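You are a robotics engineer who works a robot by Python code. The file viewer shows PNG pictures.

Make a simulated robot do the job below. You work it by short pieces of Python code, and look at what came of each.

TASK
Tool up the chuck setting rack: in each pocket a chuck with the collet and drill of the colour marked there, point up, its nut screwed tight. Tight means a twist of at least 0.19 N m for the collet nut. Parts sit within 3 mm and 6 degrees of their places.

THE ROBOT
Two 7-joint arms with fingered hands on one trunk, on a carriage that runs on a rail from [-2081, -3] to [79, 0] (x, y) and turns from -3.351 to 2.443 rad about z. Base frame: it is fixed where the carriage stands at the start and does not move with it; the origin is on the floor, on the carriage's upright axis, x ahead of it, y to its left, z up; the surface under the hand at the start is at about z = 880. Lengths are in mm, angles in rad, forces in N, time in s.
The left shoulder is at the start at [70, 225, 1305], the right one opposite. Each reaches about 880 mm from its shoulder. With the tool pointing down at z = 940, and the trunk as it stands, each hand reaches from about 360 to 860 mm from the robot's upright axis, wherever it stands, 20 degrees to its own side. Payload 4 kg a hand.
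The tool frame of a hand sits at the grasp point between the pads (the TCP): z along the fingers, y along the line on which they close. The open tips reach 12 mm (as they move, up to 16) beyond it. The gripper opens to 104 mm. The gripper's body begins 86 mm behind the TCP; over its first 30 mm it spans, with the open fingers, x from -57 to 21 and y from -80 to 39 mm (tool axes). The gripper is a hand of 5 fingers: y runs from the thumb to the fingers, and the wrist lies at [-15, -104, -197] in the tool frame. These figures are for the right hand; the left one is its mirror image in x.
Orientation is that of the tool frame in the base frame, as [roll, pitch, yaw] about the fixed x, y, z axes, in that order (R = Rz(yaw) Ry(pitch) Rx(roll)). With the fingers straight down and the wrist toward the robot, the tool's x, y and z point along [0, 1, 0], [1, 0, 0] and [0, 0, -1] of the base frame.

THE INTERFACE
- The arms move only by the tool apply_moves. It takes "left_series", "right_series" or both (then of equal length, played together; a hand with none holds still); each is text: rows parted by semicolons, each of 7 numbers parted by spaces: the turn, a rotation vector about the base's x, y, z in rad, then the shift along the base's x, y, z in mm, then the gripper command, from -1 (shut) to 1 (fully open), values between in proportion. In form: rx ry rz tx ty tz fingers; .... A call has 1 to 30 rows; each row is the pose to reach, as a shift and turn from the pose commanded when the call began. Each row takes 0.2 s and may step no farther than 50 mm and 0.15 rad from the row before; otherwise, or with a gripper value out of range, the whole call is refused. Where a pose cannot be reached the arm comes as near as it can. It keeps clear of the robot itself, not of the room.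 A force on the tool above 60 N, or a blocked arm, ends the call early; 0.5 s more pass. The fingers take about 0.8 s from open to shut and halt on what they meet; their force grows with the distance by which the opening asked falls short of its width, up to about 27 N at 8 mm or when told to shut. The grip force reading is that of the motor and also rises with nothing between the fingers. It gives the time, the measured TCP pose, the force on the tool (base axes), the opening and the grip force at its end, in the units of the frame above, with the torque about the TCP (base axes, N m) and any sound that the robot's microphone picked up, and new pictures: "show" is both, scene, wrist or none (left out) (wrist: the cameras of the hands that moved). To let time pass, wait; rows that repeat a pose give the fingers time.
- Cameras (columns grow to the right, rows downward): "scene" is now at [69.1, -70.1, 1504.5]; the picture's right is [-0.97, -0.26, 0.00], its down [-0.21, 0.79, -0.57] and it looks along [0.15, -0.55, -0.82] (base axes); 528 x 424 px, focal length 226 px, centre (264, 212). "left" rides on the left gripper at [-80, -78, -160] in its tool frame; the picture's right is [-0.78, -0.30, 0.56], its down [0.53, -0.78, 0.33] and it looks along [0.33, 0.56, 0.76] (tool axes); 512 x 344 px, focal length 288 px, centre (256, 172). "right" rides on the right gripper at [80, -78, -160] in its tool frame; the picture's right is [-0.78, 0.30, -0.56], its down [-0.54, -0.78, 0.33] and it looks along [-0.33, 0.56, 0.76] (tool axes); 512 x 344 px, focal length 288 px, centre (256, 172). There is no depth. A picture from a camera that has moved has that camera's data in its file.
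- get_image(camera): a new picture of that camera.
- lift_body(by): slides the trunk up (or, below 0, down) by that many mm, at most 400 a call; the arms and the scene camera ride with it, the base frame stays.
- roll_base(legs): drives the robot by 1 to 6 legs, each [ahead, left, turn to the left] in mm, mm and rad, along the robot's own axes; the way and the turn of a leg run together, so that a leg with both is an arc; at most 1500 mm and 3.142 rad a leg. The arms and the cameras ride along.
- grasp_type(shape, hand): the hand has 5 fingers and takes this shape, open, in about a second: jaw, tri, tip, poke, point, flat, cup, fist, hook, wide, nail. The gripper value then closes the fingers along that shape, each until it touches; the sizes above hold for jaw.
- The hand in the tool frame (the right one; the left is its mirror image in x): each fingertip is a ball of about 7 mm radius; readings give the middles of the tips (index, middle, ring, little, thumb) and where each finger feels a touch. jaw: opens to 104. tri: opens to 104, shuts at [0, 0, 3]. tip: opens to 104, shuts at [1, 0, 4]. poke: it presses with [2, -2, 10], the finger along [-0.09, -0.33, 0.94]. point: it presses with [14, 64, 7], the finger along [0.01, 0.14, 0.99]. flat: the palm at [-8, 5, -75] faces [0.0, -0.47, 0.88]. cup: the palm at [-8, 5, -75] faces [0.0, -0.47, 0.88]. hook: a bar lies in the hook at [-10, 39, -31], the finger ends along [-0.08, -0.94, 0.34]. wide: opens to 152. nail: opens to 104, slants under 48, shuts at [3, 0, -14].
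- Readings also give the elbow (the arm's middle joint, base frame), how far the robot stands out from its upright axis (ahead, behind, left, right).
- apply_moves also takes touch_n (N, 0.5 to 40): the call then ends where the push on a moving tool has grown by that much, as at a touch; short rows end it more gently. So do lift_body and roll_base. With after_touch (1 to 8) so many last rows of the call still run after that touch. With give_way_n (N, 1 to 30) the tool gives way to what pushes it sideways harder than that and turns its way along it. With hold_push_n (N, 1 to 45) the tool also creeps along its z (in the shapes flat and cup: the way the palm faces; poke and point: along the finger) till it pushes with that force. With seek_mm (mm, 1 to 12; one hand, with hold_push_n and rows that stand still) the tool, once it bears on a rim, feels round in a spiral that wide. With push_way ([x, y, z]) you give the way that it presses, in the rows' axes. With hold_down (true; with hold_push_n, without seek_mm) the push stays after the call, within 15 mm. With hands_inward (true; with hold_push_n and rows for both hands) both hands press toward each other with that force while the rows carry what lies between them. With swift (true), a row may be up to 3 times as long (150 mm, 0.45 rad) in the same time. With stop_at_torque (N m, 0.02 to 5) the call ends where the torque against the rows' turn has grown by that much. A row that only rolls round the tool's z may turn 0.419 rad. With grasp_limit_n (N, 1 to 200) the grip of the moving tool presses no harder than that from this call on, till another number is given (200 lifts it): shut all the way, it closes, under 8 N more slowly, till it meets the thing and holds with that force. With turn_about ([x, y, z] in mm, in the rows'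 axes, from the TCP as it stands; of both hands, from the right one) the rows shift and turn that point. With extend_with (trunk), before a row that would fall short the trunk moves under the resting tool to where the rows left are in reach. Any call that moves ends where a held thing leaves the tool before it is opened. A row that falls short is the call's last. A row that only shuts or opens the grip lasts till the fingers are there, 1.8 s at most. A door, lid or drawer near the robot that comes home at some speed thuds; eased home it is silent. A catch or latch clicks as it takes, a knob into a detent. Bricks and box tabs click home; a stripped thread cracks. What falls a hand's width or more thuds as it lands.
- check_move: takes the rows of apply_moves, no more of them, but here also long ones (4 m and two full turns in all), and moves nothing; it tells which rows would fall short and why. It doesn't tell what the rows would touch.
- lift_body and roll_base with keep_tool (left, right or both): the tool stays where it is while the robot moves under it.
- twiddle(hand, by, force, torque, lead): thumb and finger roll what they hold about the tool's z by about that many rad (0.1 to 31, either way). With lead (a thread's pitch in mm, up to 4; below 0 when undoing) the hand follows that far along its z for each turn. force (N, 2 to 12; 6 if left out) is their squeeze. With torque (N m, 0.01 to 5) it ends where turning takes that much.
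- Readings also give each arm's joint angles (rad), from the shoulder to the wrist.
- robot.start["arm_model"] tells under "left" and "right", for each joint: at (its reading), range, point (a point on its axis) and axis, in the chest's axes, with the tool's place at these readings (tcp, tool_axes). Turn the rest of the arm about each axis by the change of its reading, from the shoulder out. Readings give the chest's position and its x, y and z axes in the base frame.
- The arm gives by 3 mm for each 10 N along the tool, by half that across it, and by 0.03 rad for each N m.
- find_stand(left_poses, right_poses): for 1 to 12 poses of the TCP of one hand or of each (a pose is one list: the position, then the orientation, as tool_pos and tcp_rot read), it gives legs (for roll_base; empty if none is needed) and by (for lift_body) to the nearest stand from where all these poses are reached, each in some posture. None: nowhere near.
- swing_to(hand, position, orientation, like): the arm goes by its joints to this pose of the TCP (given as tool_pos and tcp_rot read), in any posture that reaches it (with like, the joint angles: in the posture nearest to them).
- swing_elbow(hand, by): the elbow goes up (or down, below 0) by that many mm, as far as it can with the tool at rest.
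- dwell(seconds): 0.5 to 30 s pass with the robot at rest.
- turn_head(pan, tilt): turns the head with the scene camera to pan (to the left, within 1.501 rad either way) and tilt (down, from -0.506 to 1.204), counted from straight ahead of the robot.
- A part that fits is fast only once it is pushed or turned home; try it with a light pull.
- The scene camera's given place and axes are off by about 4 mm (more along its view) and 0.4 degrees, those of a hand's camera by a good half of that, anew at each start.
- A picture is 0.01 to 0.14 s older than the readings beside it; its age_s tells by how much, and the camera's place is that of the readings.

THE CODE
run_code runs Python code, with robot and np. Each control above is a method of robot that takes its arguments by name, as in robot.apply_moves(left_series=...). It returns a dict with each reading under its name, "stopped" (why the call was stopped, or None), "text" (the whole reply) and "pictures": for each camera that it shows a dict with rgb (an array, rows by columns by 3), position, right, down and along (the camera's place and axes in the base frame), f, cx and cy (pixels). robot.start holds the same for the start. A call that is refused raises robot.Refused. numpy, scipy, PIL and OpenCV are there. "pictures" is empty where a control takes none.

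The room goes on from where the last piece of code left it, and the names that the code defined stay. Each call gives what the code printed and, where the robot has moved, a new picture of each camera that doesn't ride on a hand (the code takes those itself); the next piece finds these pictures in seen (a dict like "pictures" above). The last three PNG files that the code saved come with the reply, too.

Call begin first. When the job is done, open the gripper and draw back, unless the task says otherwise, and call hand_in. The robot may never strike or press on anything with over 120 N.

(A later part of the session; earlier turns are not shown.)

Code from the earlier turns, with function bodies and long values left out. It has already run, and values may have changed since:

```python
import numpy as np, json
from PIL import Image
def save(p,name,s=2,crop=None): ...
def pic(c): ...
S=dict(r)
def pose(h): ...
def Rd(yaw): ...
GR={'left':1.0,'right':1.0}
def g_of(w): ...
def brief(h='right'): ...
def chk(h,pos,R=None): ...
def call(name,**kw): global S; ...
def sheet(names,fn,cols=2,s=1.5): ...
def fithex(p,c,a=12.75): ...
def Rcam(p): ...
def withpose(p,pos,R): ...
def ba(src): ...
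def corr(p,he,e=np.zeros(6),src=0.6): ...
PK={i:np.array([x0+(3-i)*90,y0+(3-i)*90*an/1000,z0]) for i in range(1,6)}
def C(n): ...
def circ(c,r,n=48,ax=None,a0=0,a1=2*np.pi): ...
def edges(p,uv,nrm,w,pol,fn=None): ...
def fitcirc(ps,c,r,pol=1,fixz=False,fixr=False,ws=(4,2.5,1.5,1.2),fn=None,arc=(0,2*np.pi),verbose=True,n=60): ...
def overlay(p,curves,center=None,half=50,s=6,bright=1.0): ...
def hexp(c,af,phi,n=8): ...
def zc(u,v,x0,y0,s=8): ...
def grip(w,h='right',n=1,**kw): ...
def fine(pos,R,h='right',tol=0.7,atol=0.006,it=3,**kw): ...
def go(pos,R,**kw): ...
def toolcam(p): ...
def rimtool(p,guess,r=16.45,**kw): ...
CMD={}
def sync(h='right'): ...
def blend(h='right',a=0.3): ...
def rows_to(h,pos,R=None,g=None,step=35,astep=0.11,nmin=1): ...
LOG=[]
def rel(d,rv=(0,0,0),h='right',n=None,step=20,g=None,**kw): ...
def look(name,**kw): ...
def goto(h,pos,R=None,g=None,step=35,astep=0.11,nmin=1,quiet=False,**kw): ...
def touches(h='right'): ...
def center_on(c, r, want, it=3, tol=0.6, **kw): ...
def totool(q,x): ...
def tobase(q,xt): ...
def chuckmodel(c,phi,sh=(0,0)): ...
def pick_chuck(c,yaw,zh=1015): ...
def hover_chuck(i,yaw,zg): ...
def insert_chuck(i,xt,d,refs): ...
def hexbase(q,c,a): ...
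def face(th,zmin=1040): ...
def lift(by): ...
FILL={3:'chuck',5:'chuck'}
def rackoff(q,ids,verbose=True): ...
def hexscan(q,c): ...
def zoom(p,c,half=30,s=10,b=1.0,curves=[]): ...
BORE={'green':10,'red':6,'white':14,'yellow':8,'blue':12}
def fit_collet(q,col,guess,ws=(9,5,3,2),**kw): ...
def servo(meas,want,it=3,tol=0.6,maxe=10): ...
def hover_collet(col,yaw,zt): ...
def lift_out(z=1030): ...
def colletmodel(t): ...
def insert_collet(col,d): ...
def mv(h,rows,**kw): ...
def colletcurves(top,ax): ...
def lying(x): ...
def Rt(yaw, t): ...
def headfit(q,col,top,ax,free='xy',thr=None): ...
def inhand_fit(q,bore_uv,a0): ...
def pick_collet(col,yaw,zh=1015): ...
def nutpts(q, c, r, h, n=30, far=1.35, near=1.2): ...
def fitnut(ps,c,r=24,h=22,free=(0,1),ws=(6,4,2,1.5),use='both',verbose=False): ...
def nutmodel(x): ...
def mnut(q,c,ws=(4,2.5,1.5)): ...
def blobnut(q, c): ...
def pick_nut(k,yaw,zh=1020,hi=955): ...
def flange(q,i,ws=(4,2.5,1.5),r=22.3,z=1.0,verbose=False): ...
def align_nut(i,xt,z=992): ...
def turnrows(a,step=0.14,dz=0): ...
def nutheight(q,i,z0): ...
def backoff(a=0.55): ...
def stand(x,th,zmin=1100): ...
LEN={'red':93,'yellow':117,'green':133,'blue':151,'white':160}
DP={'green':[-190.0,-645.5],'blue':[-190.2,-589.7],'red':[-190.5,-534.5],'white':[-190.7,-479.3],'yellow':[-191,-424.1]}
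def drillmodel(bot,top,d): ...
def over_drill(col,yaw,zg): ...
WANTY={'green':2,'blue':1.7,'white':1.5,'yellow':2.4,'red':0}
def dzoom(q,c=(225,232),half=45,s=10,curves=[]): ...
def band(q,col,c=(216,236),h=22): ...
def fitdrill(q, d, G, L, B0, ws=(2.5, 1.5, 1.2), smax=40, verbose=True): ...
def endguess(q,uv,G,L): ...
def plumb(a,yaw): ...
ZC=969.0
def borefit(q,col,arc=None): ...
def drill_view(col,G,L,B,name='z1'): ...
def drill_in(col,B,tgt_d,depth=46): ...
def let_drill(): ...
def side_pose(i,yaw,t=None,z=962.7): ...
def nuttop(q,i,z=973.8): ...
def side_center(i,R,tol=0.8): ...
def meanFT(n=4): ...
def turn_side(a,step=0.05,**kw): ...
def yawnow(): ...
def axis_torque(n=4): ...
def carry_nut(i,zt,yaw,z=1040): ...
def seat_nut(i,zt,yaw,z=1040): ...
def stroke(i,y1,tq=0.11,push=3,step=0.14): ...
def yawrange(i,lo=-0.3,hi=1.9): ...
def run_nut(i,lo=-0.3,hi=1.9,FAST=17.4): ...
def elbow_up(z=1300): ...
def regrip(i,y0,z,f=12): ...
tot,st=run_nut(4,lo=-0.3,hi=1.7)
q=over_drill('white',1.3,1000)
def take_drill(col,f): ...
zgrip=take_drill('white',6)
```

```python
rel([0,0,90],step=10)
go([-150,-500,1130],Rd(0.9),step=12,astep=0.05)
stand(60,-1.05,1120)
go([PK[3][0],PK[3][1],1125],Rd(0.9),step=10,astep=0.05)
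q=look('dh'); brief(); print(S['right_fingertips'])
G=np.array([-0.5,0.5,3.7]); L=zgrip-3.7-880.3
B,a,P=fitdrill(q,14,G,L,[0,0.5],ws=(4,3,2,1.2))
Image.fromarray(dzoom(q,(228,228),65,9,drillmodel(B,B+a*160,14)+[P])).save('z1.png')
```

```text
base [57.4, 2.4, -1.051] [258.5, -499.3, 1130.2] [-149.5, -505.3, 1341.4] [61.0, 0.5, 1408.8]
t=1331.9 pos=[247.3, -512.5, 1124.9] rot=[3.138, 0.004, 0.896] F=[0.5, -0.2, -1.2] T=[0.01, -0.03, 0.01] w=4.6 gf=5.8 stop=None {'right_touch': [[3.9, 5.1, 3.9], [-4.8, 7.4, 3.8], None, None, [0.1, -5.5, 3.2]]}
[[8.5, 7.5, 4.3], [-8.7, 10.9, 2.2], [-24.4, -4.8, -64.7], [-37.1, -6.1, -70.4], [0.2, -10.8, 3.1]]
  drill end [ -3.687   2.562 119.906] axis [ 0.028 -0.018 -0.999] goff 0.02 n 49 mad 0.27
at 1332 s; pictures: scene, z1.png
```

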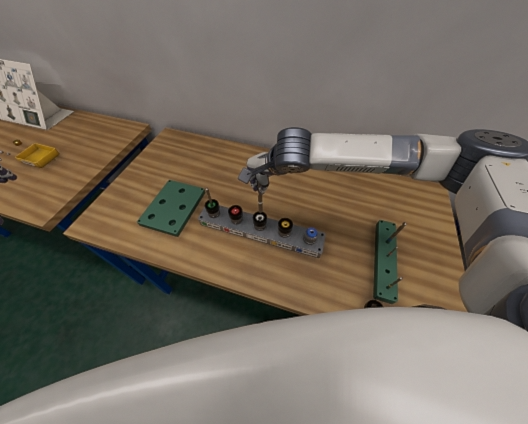

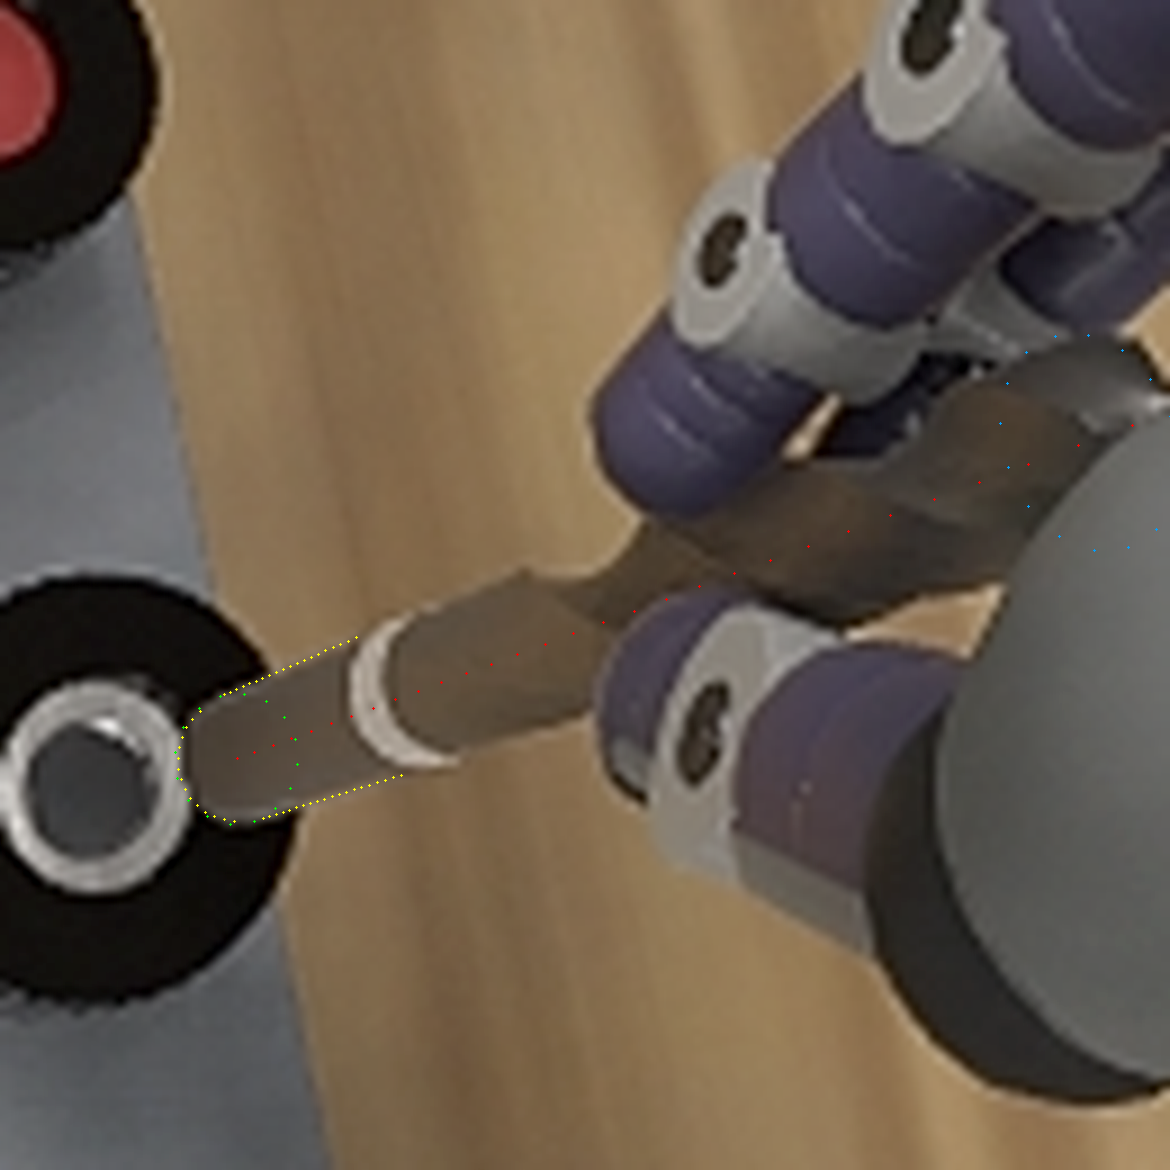

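```python
R=plumb(a,0.9)
go(np.r_[PK[3][:2],ZC+14]-R.apply(B),R,step=8,astep=0.04)
B,a,Bb,ab,n,b=drill_view('white',G,L,B,'z2')
assert np.linalg.norm(((n+b)/2-Bb)[:2])<5
st,Bb=drill_in('white',B,(n+b)/2-Bb)
```

```text
drill end [ -3.924   1.768 119.905] axis [ 0.032 -0.009 -0.999] goff 0.35 n 42 mad 0.17
  end [ 247.553 -512.274  982.542] axis [ 0.011 -0.005  1.   ] nut [ 250.246 -513.32 ] bore [ 250.203 -513.73 ] d_nut [ 2.693 -1.046] d_bore [ 2.65  -1.457]
  end [ 249.139 -514.931  973.801] d [-0.07   0.646] nut-bore [-0.015  0.321]
  end [ 248.772 -513.729  973.328] d [ 0.222 -0.234] nut-bore [0.08  0.267]
end now [ 248.901 -515.399  963.501] None [-0.6, 0.1, -0.3]
at 1339 s; pictures: scene, z2.png, z1.png
```

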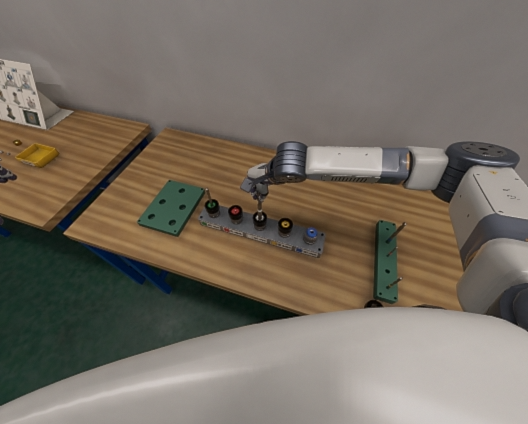

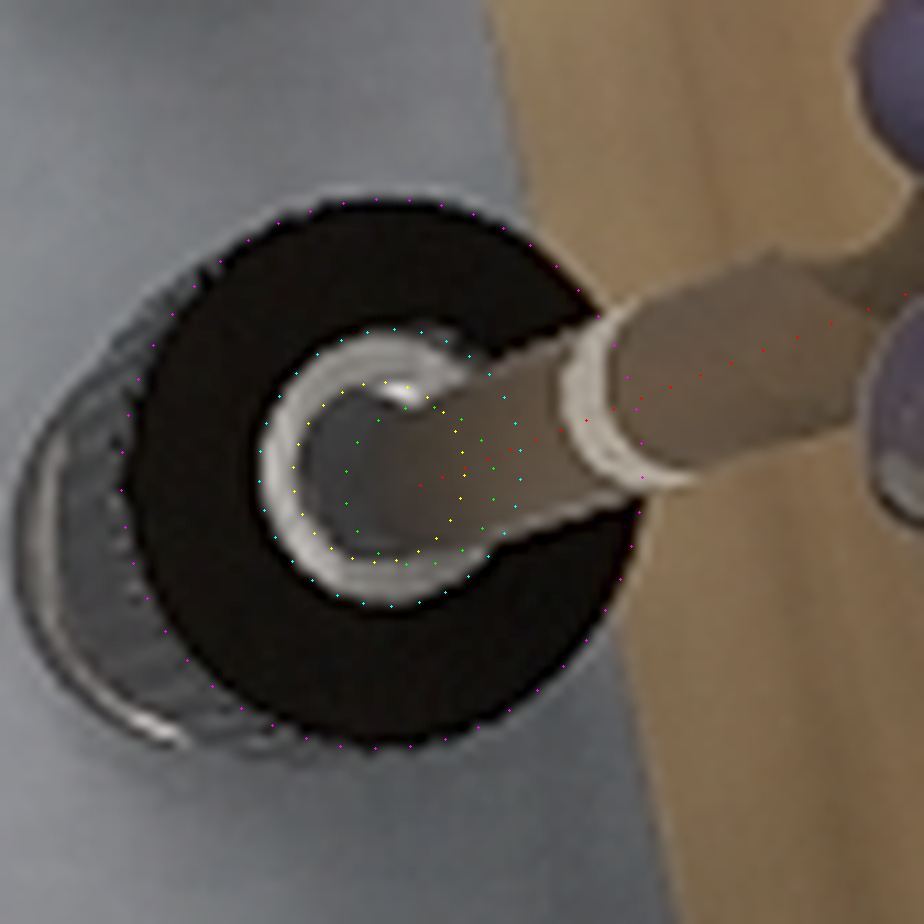

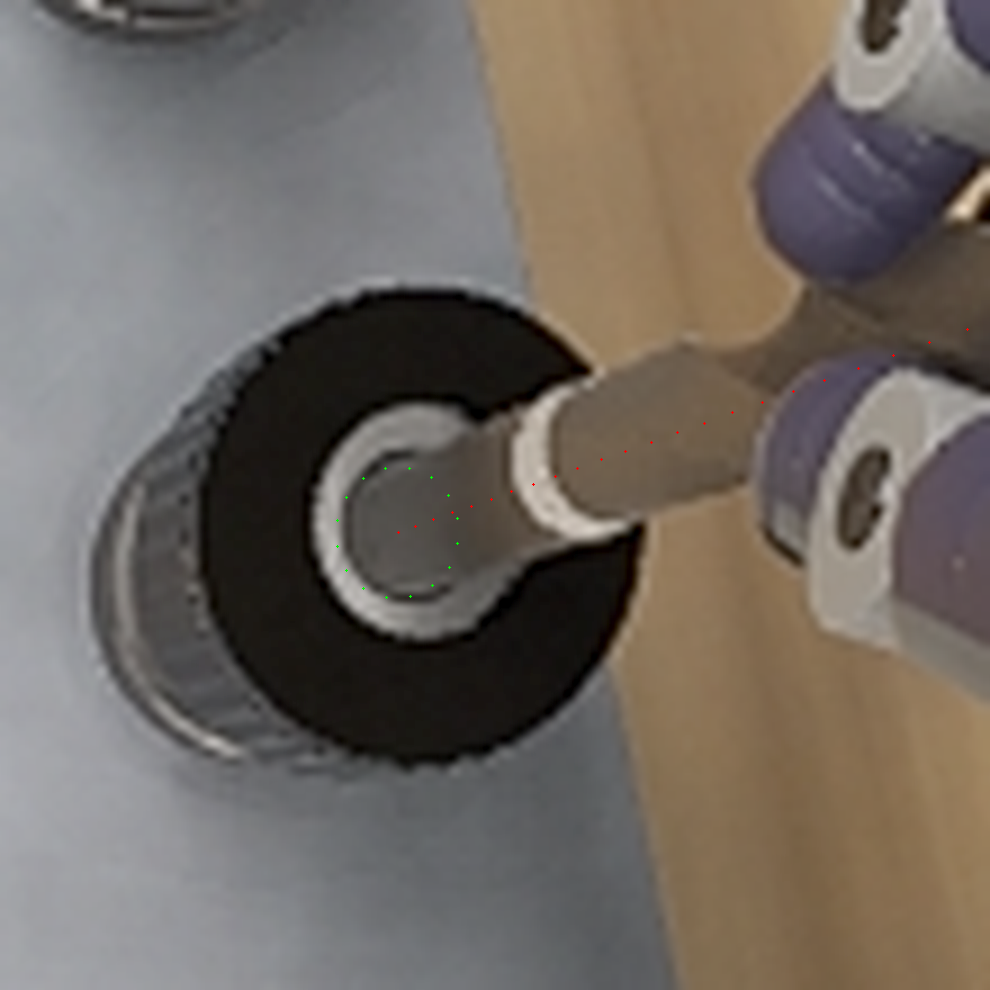

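```python
def bottom_drill(col,B):
    r=rel([0,0,-42],n=28,touch_n=2.8); q=look('t'); Bb=tobase(q,B); print('end now',Bb,r['stopped']); brief()
    Image.fromarray(overlay(q,drillmodel(Bb,Bb+[0,0,LEN[col]],BORE[col]),Bb+[0,0,60],55,7,1.3)).save('z2.png')
    return Bb[2]
def let_drill(col):
    grip(BORE[col]+8); grip(42); rel([0,0,1125-CMD['right'][0][2]],step=15,touch_n=3)
def tighten(i,y_hi=1.35,y_lo=0.4,t=None,goal=0.285,zapp=165):
    pos,R=side_pose(i,y_hi,t)
    for ps in (side_pose(i,y_hi,t),side_pose(i,y_lo,t)):
        c=chk('right',*ps); assert 'short' not in c,c
    go(pos+[0,0,zapp],R,g=g_of(74)); elbow_up(1330)
    r=go(pos,R,step=7,touch_n=2.5); assert not r['stopped'],r['stopped']
    done=False; curve=[]
    for rep in range(3):
        side_center(i,R)
        z0=axis_torque(5)[0]
        grip(58); grip(0,grasp_limit_n=18); grip(0,n=3); call('dwell',seconds=1.5)
        y0=yawnow(); tq=0
        while yawnow()>y_lo+0.04:
            r=turn_side(-0.1 if tq<0.07 else -0.05 if tq<0.25 else -0.03,stop_at_torque=0.2)
            tq,F=axis_torque(4); curve.append((round(y0-yawnow(),2),round(tq,3)))
            if tq>goal:
                tq=axis_torque(6)[0]
                if tq>goal-0.005: done=True; break
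        print('zero',round(z0,3),[(float(a),float(b)) for a,b in curve],'final',round(tq,3),F,S['right_elbow'])
        q=look('t'); save(q,'t',1.5)
        grip(56); grip(74); call('dwell',seconds=0.5); sync()
        if done: break
        r=goto('right',pos,R,astep=0.06,quiet=True,touch_n=3); assert not r['stopped']
    r=rel([0,0,zapp],step=12,touch_n=3); assert not r['stopped']
    if done: FILL[i]='done'
    return done
zb=bottom_drill('white',B); assert 924<zb<931
let_drill('white')
print(tighten(3))
```

```text
end now [ 249.95  -514.072  926.117] stopped in row 28 (right hand): the force on the tool changed by as much as was asked; the commanded pose now lies on the row's line, as far along as the tool got
t=1345.4 pos=[250.8, -513.4, 1045.9] rot=[-3.121, -0.028, 0.905] F=[0.3, 1.6, 1.0] T=[-0.01, -0.01, 0.01] w=5.5 gf=5.6 stop=None {'right_touch': [[4.5, 5.0, 4.1], [-4.7, 7.2, 4.7], None, None, [0.3, -4.5, 3.5]]}
elbow [-174.7, -492.9, 1329.0]
  e [ 1.661 -0.145 -0.478]
  e [ 0.794 -0.309  0.19 ]
  e [0.199 0.478 0.666]
zero 0.008 [(0.09, 0.039), (0.19, 0.023), (0.29, 0.061), (0.4, 0.138), (0.44, 0.151), (0.49, 0.2), (0.55, -0.038), (0.64, 0.16), (0.69, 0.225), (0.74, 0.237), (0.79, 0.247), (0.84, 0.284), (0.87, 0.337)] final 0.334 [ 5.65   1.025 -0.55 ] [-78.4, -510.0, 1388.9]
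  !! ['right hand out of reach, approached as far as the arm can: row 7 (row 7: joint 3, 5 at its end (1 is at the shoulder); short by 13.0 mm and 0.017 rad)']
True
at 1419 s; pictures: scene, z2.png, z1.png, t.png
```

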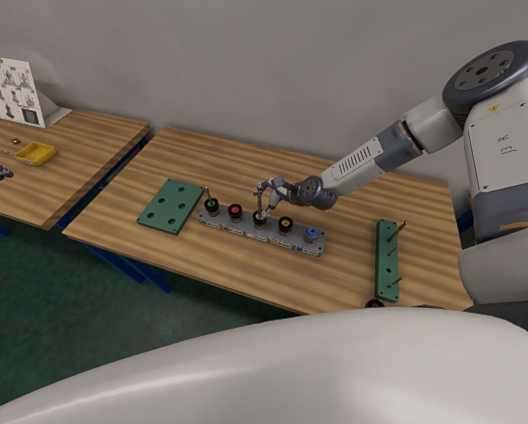

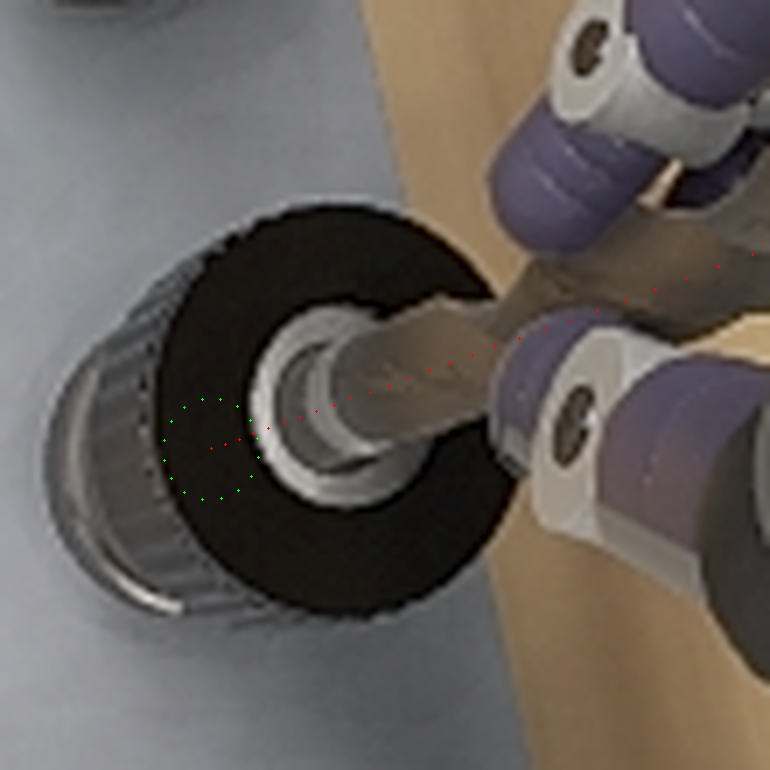

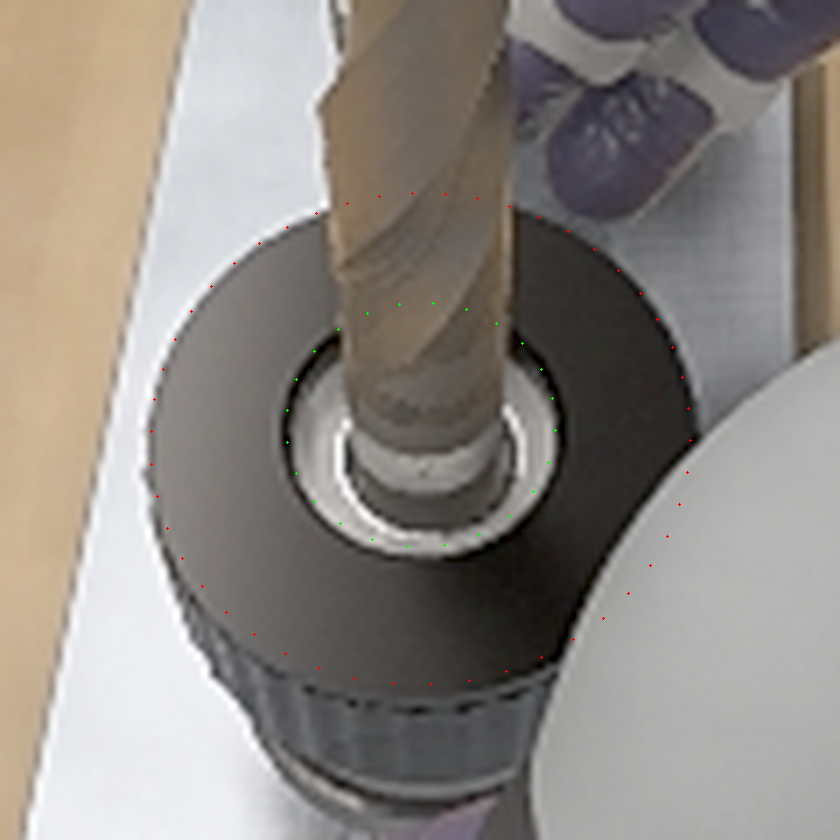

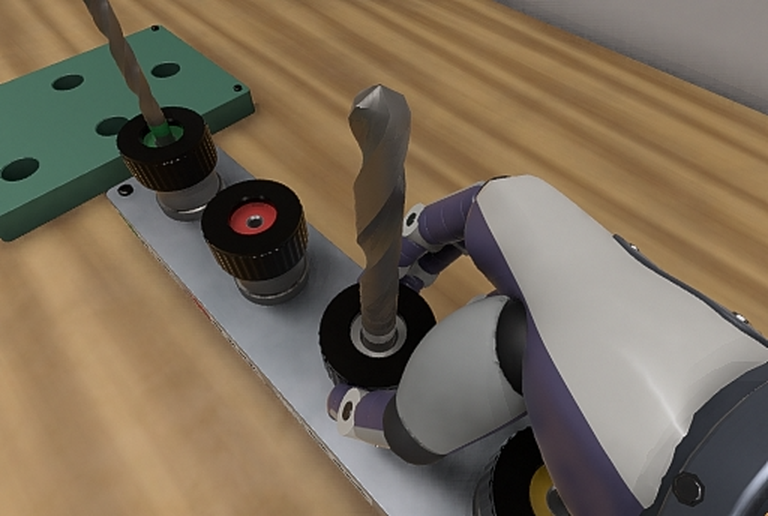

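```python
for t in LOG[-19:]:
    d={l.split(':')[0]:l for l in t.split('\n')}
    print(d.get('right_joint angles','')[19:],d.get('right_ft_force','')[15:],d.get('right_torque','')[13:],d.get('right_elbow','')[12:],[l for l in t.split('\n') if not l.startswith(('left','right_','t:','trunk','robot x','stands','chest','head','right joints'))])
q=look('t'); brief(); save(q,'t',1.5)
for n,v in zip(range(7),robot.start['arm_model']['right']['range']): print(n+1,v,S['right_joint angles'][n])
```

```text
[0.979, 0.599, -1.452, 1.159, 2.142, -0.801, -0.572]  [-0.5, -0.8, -0.1]  [-0.01, 0.02, -0.01]  [-132.8, -470.0, 1246.3] []
 [0.979, 0.599, -1.452, 1.159, 2.14, -0.801, -0.572]  [0.0, -1.2, 0.1]  [-0.03, 0.03, 0.05]  [-132.8, -470.0, 1246.3] []
 [0.979, 0.599, -1.452, 1.157, 2.142, -0.803, -0.572]  [-1.4, -2.2, -0.1]  [-0.01, 0.01, 0.04]  [-132.8, -470.0, 1246.3] []
 [0.969, 0.642, -1.464, 1.237, 2.11, -0.696, -0.471]  [-0.2, -2.3, 0.3]  [-0.01, 0.08, 0.03]  [-149.8, -466.3, 1248.8] []
 [0.969, 0.682, -1.497, 1.316, 2.059, -0.578, -0.346]  [-1.3, -2.1, -0.6]  [-0.01, -0.02, 0.04]  [-160.0, -467.1, 1254.2] []
 [1.007, 0.714, -1.59, 1.386, 2.019, -0.44, -0.201]  [-0.2, 0.0, 0.9]  [-0.03, 0.02, 0.06]  [-170.2, -474.9, 1262.4] []
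 [1.066, 0.737, -1.703, 1.454, 1.913, -0.3, 0.019]  [-0.5, -0.9, -0.6]  [-0.02, 0.03, 0.14]  [-174.8, -475.2, 1278.8] []
 [1.121, 0.74, -1.798, 1.487, 1.834, -0.216, 0.169]  [1.2, -1.5, -0.3]  [0.0, -0.01, 0.16]  [-171.8, -482.1, 1290.2] []
 [1.234, 0.723, -1.983, 1.52, 1.698, -0.091, 0.426]  [-1.0, -2.3, -0.4]  [0.0, 0.03, 0.18]  [-163.1, -492.3, 1310.8] []
 [1.45, 0.604, -2.36, 1.543, 1.943, 0.161, 0.438]  [2.0, -0.1, 0.1]  [-0.12, -0.05, 0.05]  [-119.9, -508.8, 1360.2] []
 [1.56, 0.517, -2.545, 1.613, 2.26, 0.33, 0.325]  [5.1, 3.4, 3.0]  [0.15, 0.15, 0.1]  [-89.8, -512.0, 1384.0] []
 [1.567, 0.504, -2.562, 1.635, 2.381, 0.374, 0.251]  [5.4, 1.8, 0.7]  [0.05, 0.04, 0.21]  [-88.0, -509.9, 1386.9] []
 [1.56, 0.499, -2.56, 1.651, 2.496, 0.415, 0.173]  [5.8, 1.5, 0.5]  [0.07, 0.03, 0.25]  [-85.5, -511.9, 1385.9] []
 [1.555, 0.501, -2.552, 1.669, 2.59, 0.452, 0.106]  [5.6, 2.2, 0.6]  [0.03, 0.02, 0.29]  [-85.8, -510.7, 1385.8] []
 [1.578, 0.492, -2.566, 1.707, 2.688, 0.503, 0.066]  [5.7, 2.3, -0.6]  [0.07, 0.03, 0.27]  [-86.2, -514.0, 1389.0] []
 [1.58, 0.48, -2.576, 1.721, 2.728, 0.548, 0.058]  [7.1, 2.0, -0.5]  [0.01, -0.01, 0.33]  [-78.4, -510.0, 1388.9] []
 [1.58, 0.478, -2.578, 1.719, 2.73, 0.546, 0.058]  [0.2, 0.8, -0.2]  [-0.03, 0.0, 0.0]  [-78.4, -510.0, 1388.9] []
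 [1.58, 0.478, -2.578, 1.719, 2.73, 0.546, 0.058]  [0.8, -0.7, 0.4]  [0.01, -0.02, 0.05]  [-78.4, -510.0, 1388.9] []
 [1.752, 0.567, -2.564, 1.878, 2.876, 0.503, -0.077]  [1.2, 0.2, 0.2]  [0.0, 0.01, 0.01]  [-106.3, -508.9, 1436.8] ['right hand out of reach, approached as far as the arm can: row 7 (row 7: joint 3, 5 at its end (1 is at the shoulder); short by 13.0 mm and 0.017 rad)']
t=1419.1 pos=[249.2, -517.5, 1034.8] rot=[3.138, -0.622, 0.479] F=[0.3, -0.3, -0.2] T=[0.0, -0.03, 0.01] w=74.8 gf=0.1 stop=None {}
1 [-1.15192, 2.96706] 1.752
2 [-0.40143, 2.56563] 0.567
3 [-2.56563, 2.56563] -2.564
4 [0.03491, 2.51327] 1.878
5 [-2.86234, 2.86234] 2.876
6 [-2.00713, 2.00713] 0.503
7 [-3.00197, 3.00197] -0.077
at 1419 s; pictures: scene, t.png
```

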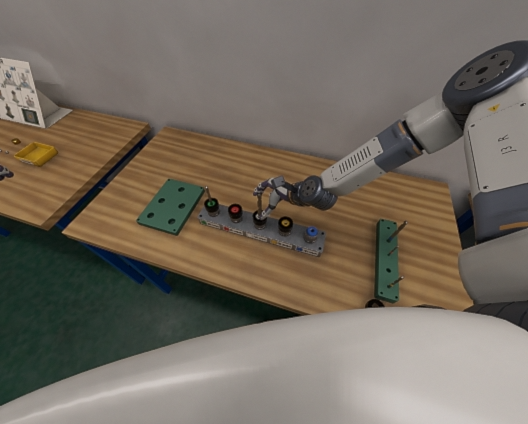

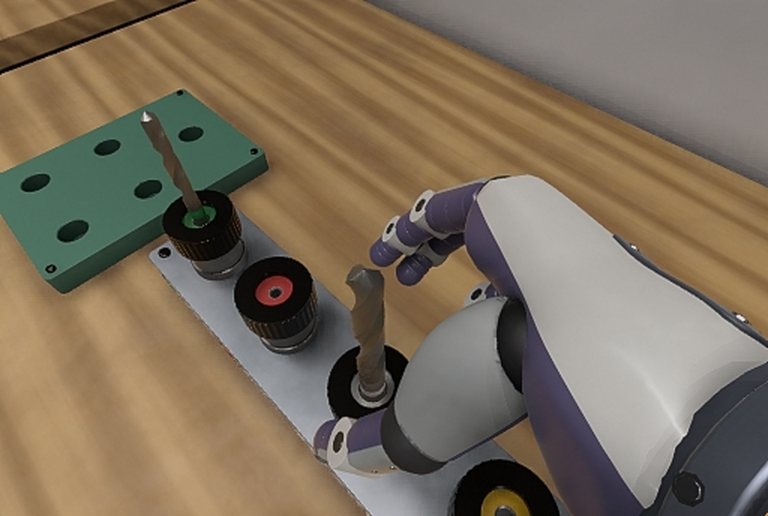

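```python
sync(); p,R=CMD['right']
for d in ([-60,-30,0],[-50,-50,0],[-30,-60,0],[-70,0,0],[-50,-40,30],[0,0,70]):
    print(d,chk('right',p+d,R).split('\n')[0][:260])
```

```text
[-60, -30, 0] every row is in reach
[-50, -50, 0] every row is in reach
[-30, -60, 0] every row is in reach
[-70, 0, 0] every row is in reach
[-50, -40, 30] every row is in reach
[0, 0, 70] right hand would fall short: row 1, 2 (row 1: joint 3, 5 at its end (1 is at the shoulder); short by 14.0 mm and 0.017 rad; another posture of the arm reaches the last pose; with extend_with the robot looks for a place from which the rows are in reach)
at 1419 s; pictures: scene
```

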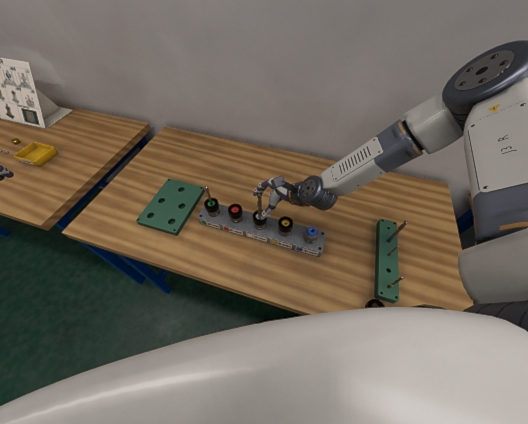

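```python
r=go(p+[-66,-34,20],R,step=8,touch_n=3); brief(); print(S['right_joint angles'])
p,R=CMD['right']
for pos,RR in [([120,-600,1100],R),([120,-600,1100],Rt(0.5,0.3)),([120,-600,1100],Rd(0.5)),([120,-620,1170],Rd(0.5)),([120,-620,1170],Rd(1.0)),([120,-620,1170],Rt(1.0,0.6))]:
    print(pos,chk('right',pos,RR).split('\n')[0][:200])
```

```text
t=1422.6 pos=[183.1, -550.6, 1054.8] rot=[3.133, -0.63, 0.483] F=[-0.7, -0.5, -0.6] T=[0.0, 0.02, -0.04] w=74.8 gf=0.1 stop=None {}
[1.82, 0.815, -2.58, 1.909, 2.768, 0.337, -0.138]
[120, -600, 1100] right hand would fall short: row 2 (row 2: joint 3, 5 at its end (1 is at the shoulder); short by 24.0 mm and 0.017 rad; another posture of the arm reaches the last pose; with extend_with the robot lo
[120, -600, 1100] right hand would fall short: row 1, 2 (row 1: joint 3, 5 at its end (1 is at the shoulder); short by 35.0 mm and 0.14 rad; another posture of the arm reaches the last pose; with extend_with the robot 
[120, -600, 1100] right hand would fall short: row 1, 2, 3, 4 (row 1: joint 3, 5 at its end (1 is at the shoulder); short by 18.0 mm and 0.122 rad; another posture of the arm reaches the last pose; with extend_with the
[120, -620, 1170] right hand would fall short: row 1, 2, 3, 4 (row 1: joint 3, 5 at its end (1 is at the shoulder); short by 29.0 mm and 0.122 rad; another posture of the arm reaches the last pose; with extend_with the
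[120, -620, 1170] right hand would fall short: row 1, 2, 3, 4, 5 (row 1: joint 3, 5 at its end (1 is at the shoulder); short by 16.0 mm and 0.087 rad; another posture of the arm reaches the last pose; with extend_with 
[120, -620, 1170] every row is in reach
at 1423 s; pictures: scene
```

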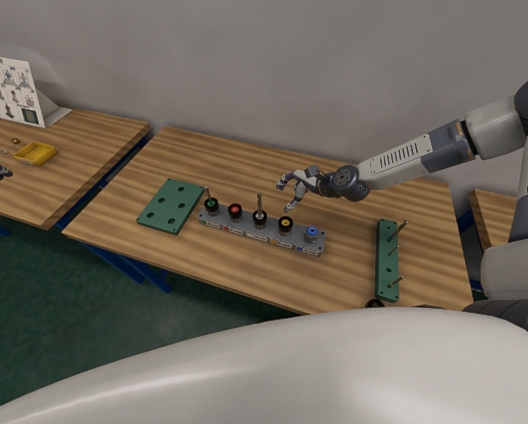

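```python
r=go([120,-620,1170],Rt(1.0,0.6),step=15,astep=0.05); call('dwell',seconds=0.5); brief(); print(S['right_joint angles'],S['right_elbow'])
print(chk('right',[120,-600,1170],Rd(0.8)).split('\n')[0][:300])
```

```text
t=1425.8 pos=[119.6, -617.7, 1170.7] rot=[3.14, -0.607, 1.0] F=[0.0, 0.1, 0.1] T=[0.02, -0.04, 0.01] w=75.1 gf=0.2 stop=None {}
[1.648, 1.089, -1.925, 1.515, 2.44, -0.756, -0.323] [-270.2, -465.2, 1411.9]
every row is in reach
at 1426 s; pictures: scene
```

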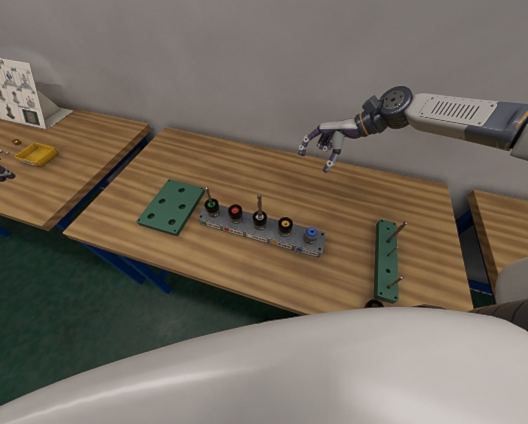

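```python
def tighten(i,y_hi=1.85,y_lo=1.15,t=None,goal=0.285,zapp=165,first=0.1,elb=1280):
    pos,R=side_pose(i,y_hi,t)
    go(pos+[0,0,zapp],R,g=g_of(74)); elbow_up(elb)
    for ps in (side_pose(i,y_hi,t),side_pose(i,y_lo,t)):
        c=chk('right',*ps); assert 'short' not in c,c
    r=go(pos,R,step=7,touch_n=2.5); assert not r['stopped'],r['stopped']
    done=False; curve=[]; tq=0
    for rep in range(3):
        side_center(i,R)
        z0=axis_torque(5)[0]
        grip(58); grip(0,grasp_limit_n=18); grip(0,n=3); call('dwell',seconds=1.5)
        y0=yawnow(); st=first if tq<0.07 else 0.03; tq=0
        while yawnow()>y_lo+0.04 and abs(S['right_joint angles'][5])>0.33:
            r=turn_side(-min(st,0.1 if tq<0.07 else 0.05 if tq<0.25 else 0.03),stop_at_torque=0.2)
            tq,F=axis_torque(4); curve.append((round(y0-yawnow(),2),round(tq,3)))
            if tq>goal:
                tq=axis_torque(6)[0]
                if tq>goal-0.005: done=True; break
        print('zero',round(z0,3),[(float(a),float(b)) for a,b in curve],'final',round(tq,3),F,S['right_elbow'],S['right_joint angles'])
        q=look('t'); save(q,'t',1.5)
        grip(56); grip(74); call('dwell',seconds=0.5); sync()
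        r=goto('right',pos,R,astep=0.06,quiet=True,touch_n=3); assert not r['stopped']
        if done: break
    r=go(pos+[0,0,zapp],R,step=12,touch_n=3); assert not r['stopped']
    if done: FILL[i]='done'
    return done
go([150,-590,1160],Rd(1.0))
print(tighten(3,y_hi=1.75,first=0.025))
```

```text
elbow [-104.4, -510.4, 1359.9]
  e [1.166 1.032 0.69 ]
  e [ 0.4   -0.221 -0.082]
zero 0.003 [(0.02, 0.04), (0.05, 0.073), (0.07, 0.081), (0.09, 0.147), (0.12, 0.168), (0.15, 0.142), (0.17, 0.237), (0.19, 0.265), (0.21, 0.314)] final 0.298 [-0.275  4.325  0.175] [-96.2, -483.5, 1271.9] [1.121, 0.51, -1.688, 0.998, 2.429, -0.93, -0.848]
True
at 1486 s; pictures: scene, z1.png, t.png
```

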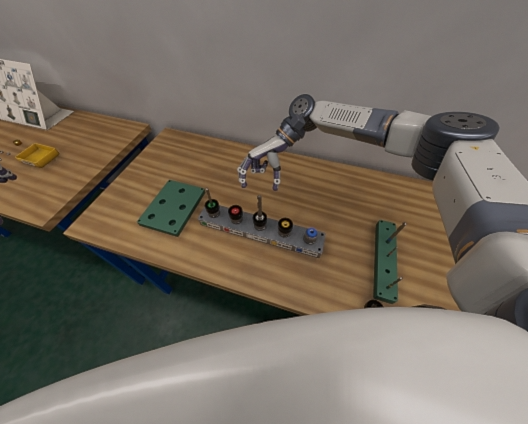

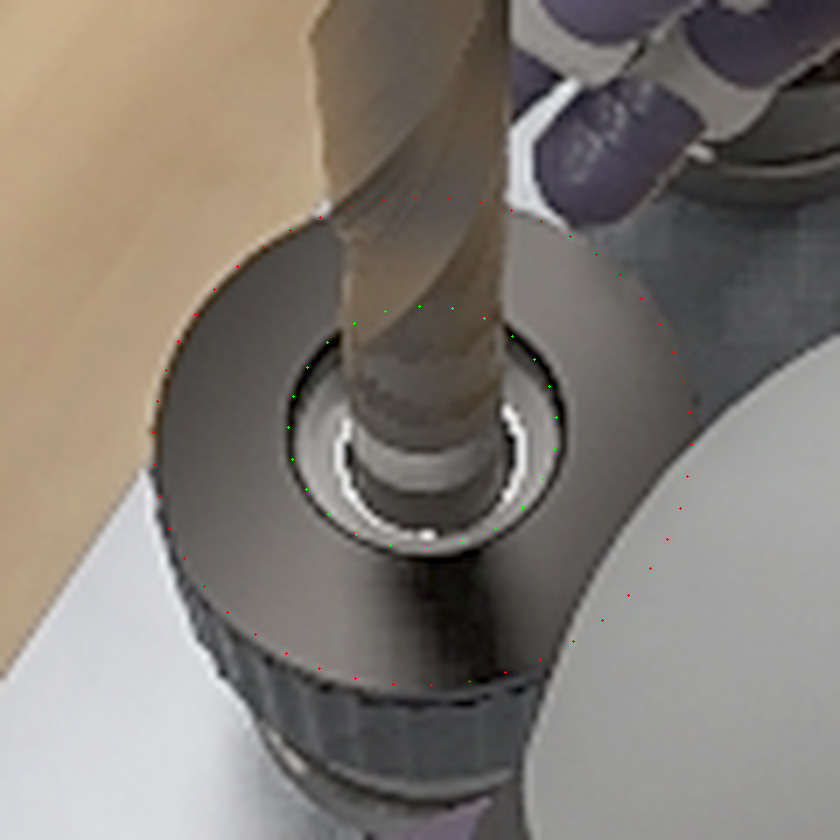

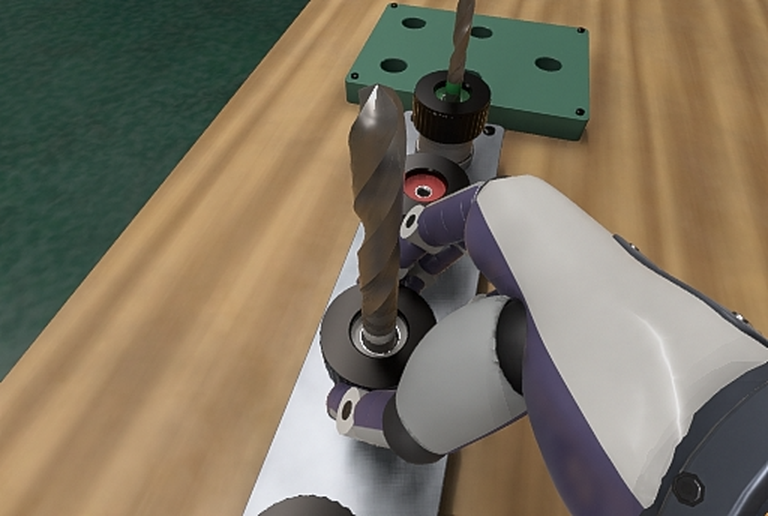

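```python
go([150,-580,1140],Rd(0.7)); elbow_up(1330)
stand(-350,-1.05,1130)
call('grasp_type',shape='tip',hand='right'); GR['right']=1; call('dwell',seconds=0.5); sync()
WANTY.update(yellow=-0.5,red=-0.5)
q=over_drill('yellow',1.1,975); save(q,'t',1.5); print(totool(q,np.r_[DP['yellow'],971]))
```

```text
elbow [-227.4, -484.6, 1448.0]
base [-353.1, -5.1, -1.058] [-261.7, -584.5, 1139.5] [-640.1, -483.5, 1449.8] [-349.7, -0.6, 1407.4]
t=1502.9 pos=[-191.7, -424.0, 973.7] rot=[3.14, -0.001, 1.099] F=[-1.0, 0.5, 0.1] T=[0.01, 0.05, 0.03] w=37.1 gf=0.1 stop=None {}
[[0.2, 24.5, 4.3], [-8.9, -4.4, -46.9], [-25.2, -7.3, -54.9], [-36.6, -7.9, -61.7], [0.0, -26.4, 3.5]] [-546.6, -499.9, 1333.1]
[0.349 0.648 2.831]
at 1503 s; pictures: scene, z1.png, t.png
```

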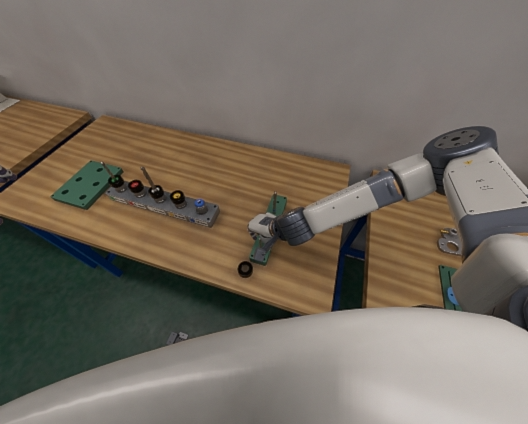

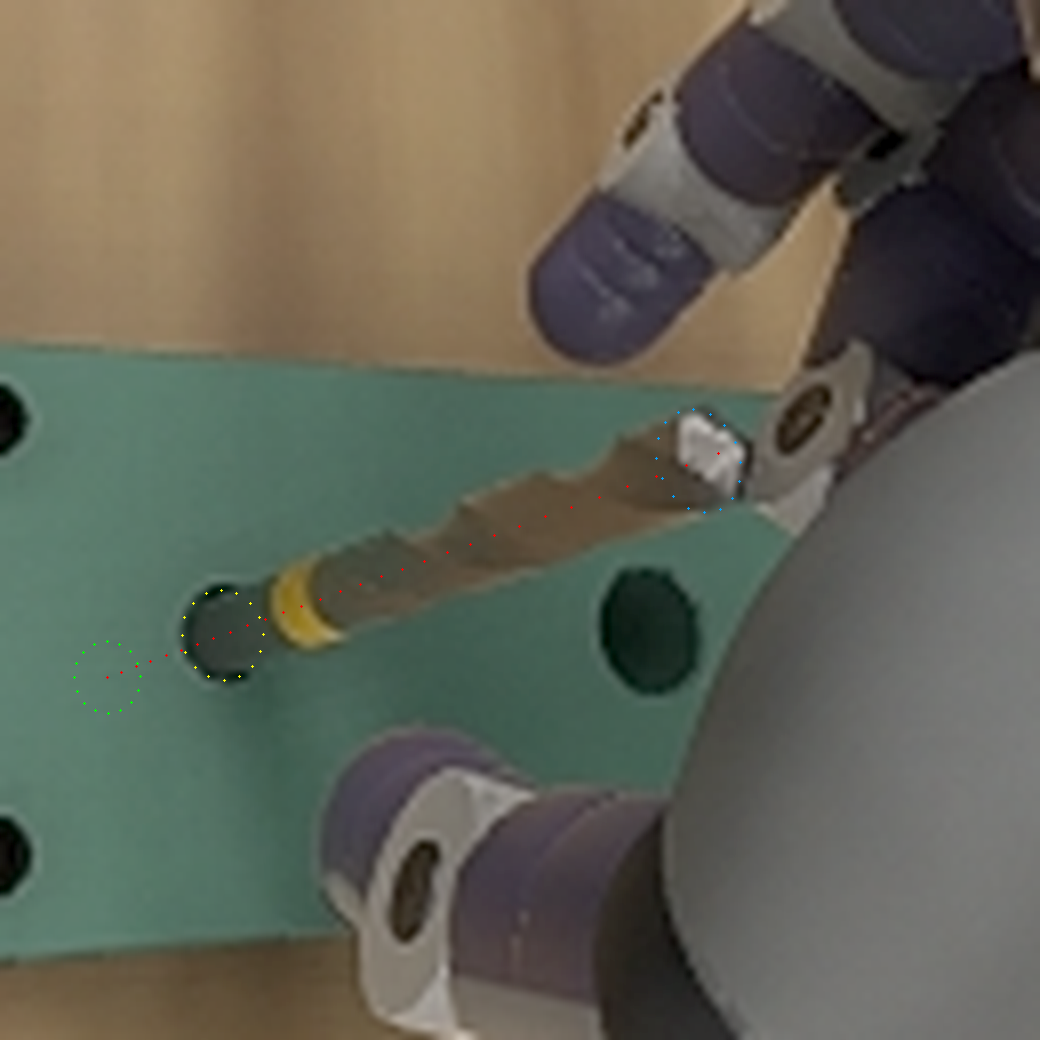

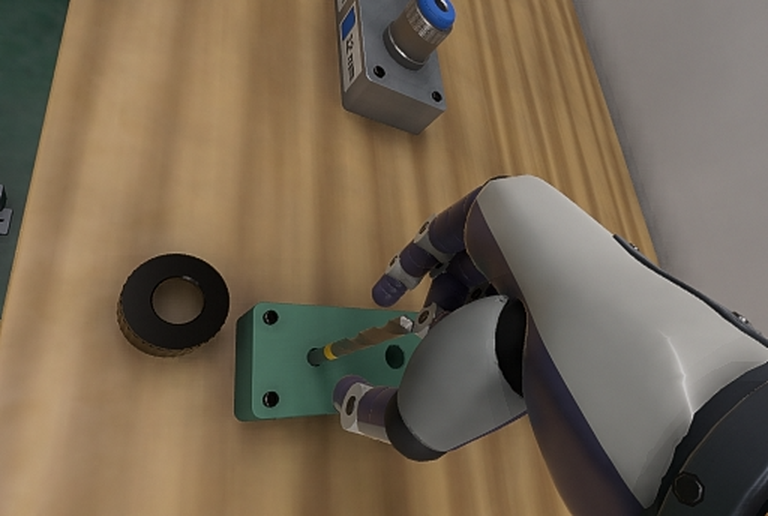

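```python
rel(pose('right')[1].apply([0,1.0,0]))
zgrip=take_drill('yellow',4.5); print(zgrip)
```

```text
t=1508.6 pos=[-190.2, -426.1, 973.8] rot=[3.14, -0.001, 1.099] F=[0.3, 0.2, -0.3] T=[-0.02, 0.01, 0.01] w=2.8 gf=4.2 stop=None {'right_touch': [[0.3, 4.2, 4.0], None, None, None, [-0.2, -4.5, 3.1]]}
[[1.3, 8.8, 4.2], [-9.1, -2.8, -54.9], [-25.1, -5.2, -63.6], [-36.1, -6.1, -68.0], [0.3, -10.7, 3.0]]
t=1514.6 pos=[-190.0, -425.5, 1012.9] rot=[3.14, -0.001, 1.099] F=[0.1, 0.3, -1.6] T=[-0.02, 0.0, 0.03] w=1.9 gf=4.4 stop=None {'right_touch': [[0.7, 4.0, 4.1], None, None, None, [-0.4, -3.5, 2.2]]}
[[1.0, 8.8, 5.0], [-9.0, -2.5, -56.1], [-25.1, -5.2, -63.6], [-36.1, -6.1, -68.0], [-0.2, -10.2, 3.0]]
973.8558080307378
at 1515 s; pictures: scene, z1.png
```

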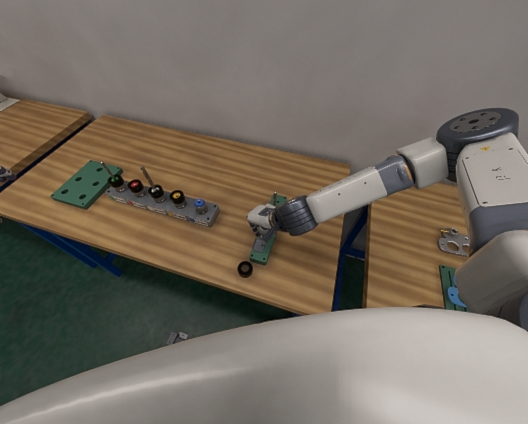

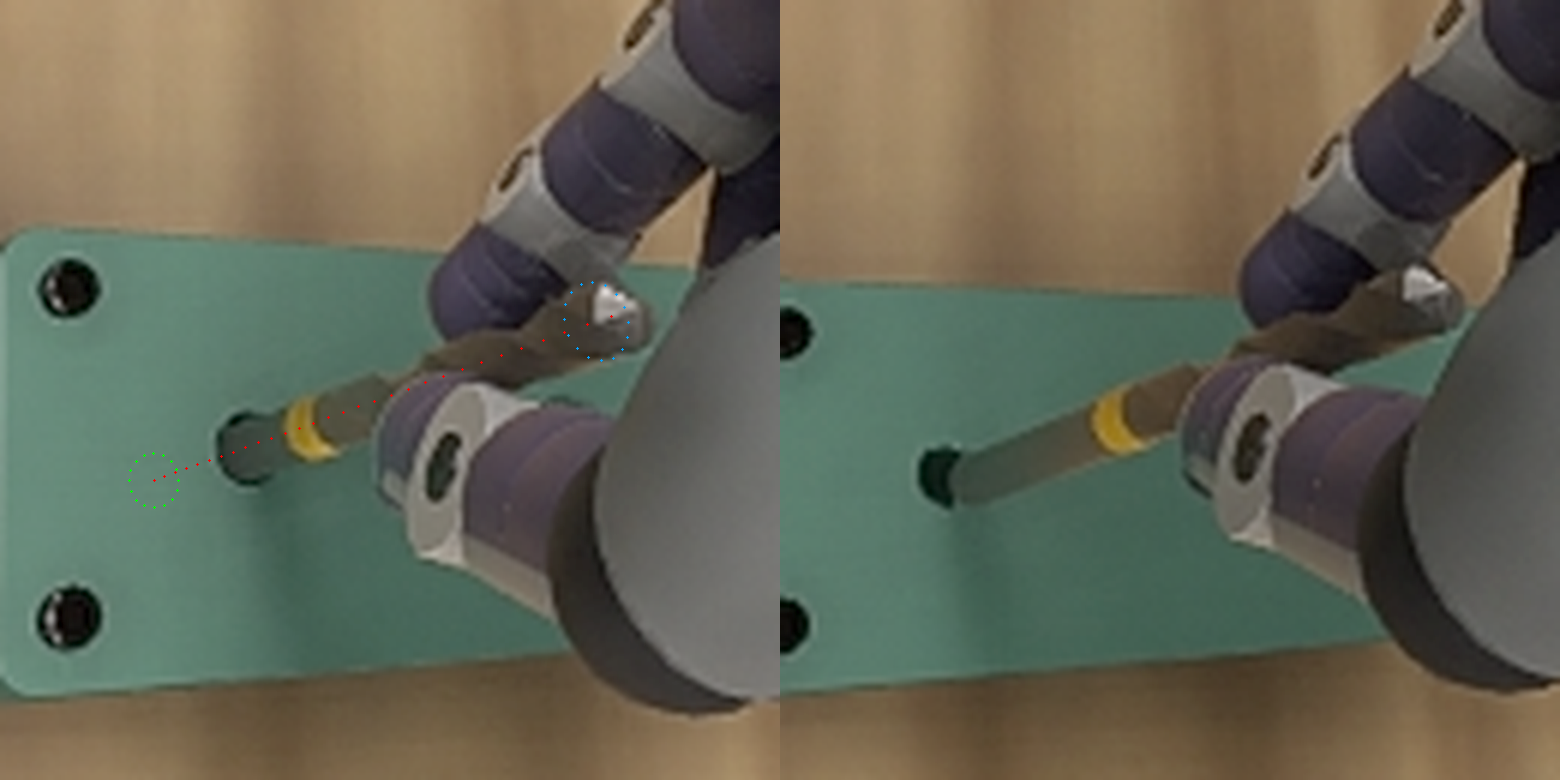

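```python
rel([0,0,100],step=10)
go([-290,-500,1115],Rd(0.9),step=12,astep=0.05)
stand(50,-1.05,1110)
go([PK[4][0],PK[4][1],1100],Rd(0.8),step=10,astep=0.05)
q=look('dh'); brief(); print(S['right_fingertips'],S['right_joint angles'])
G=np.array([0.2,-0.3,3.6]); L=zgrip-3.6-880.3
B,a,P=fitdrill(q,8,G,L,[-1,-1],ws=(4,3,2,1.2))
Image.fromarray(dzoom(q,(228,232),55,10,drillmodel(B,B+a*117,8)+[P])).save('z1.png')
```

```text
base [51.7, -1.3, -1.057] [113.3, -498.5, 1115.3] [-271.8, -466.1, 1430.8] [54.7, -0.2, 1406.7]
t=1525.5 pos=[157.9, -514.8, 1099.5] rot=[3.14, -0.002, 0.799] F=[0.3, 0.1, 0.2] T=[0.02, -0.01, -0.01] w=1.9 gf=4.3 stop=None {'right_touch': [[0.5, 3.5, 3.9], None, None, None, [0.1, -3.7, 3.2]]}
[[1.0, 8.8, 5.0], [-9.0, -2.5, -56.1], [-25.1, -5.2, -63.6], [-36.1, -6.1, -68.0], [-0.9, -8.6, 2.9]] [1.691, 0.897, -2.093, 2.142, 0.709, -0.899, 1.339]
  drill end [-1.085 -2.993 93.486] axis [ 0.019  0.035 -0.999] goff 0.58 n 53 mad 0.22
at 1526 s; pictures: scene, z1.png
```

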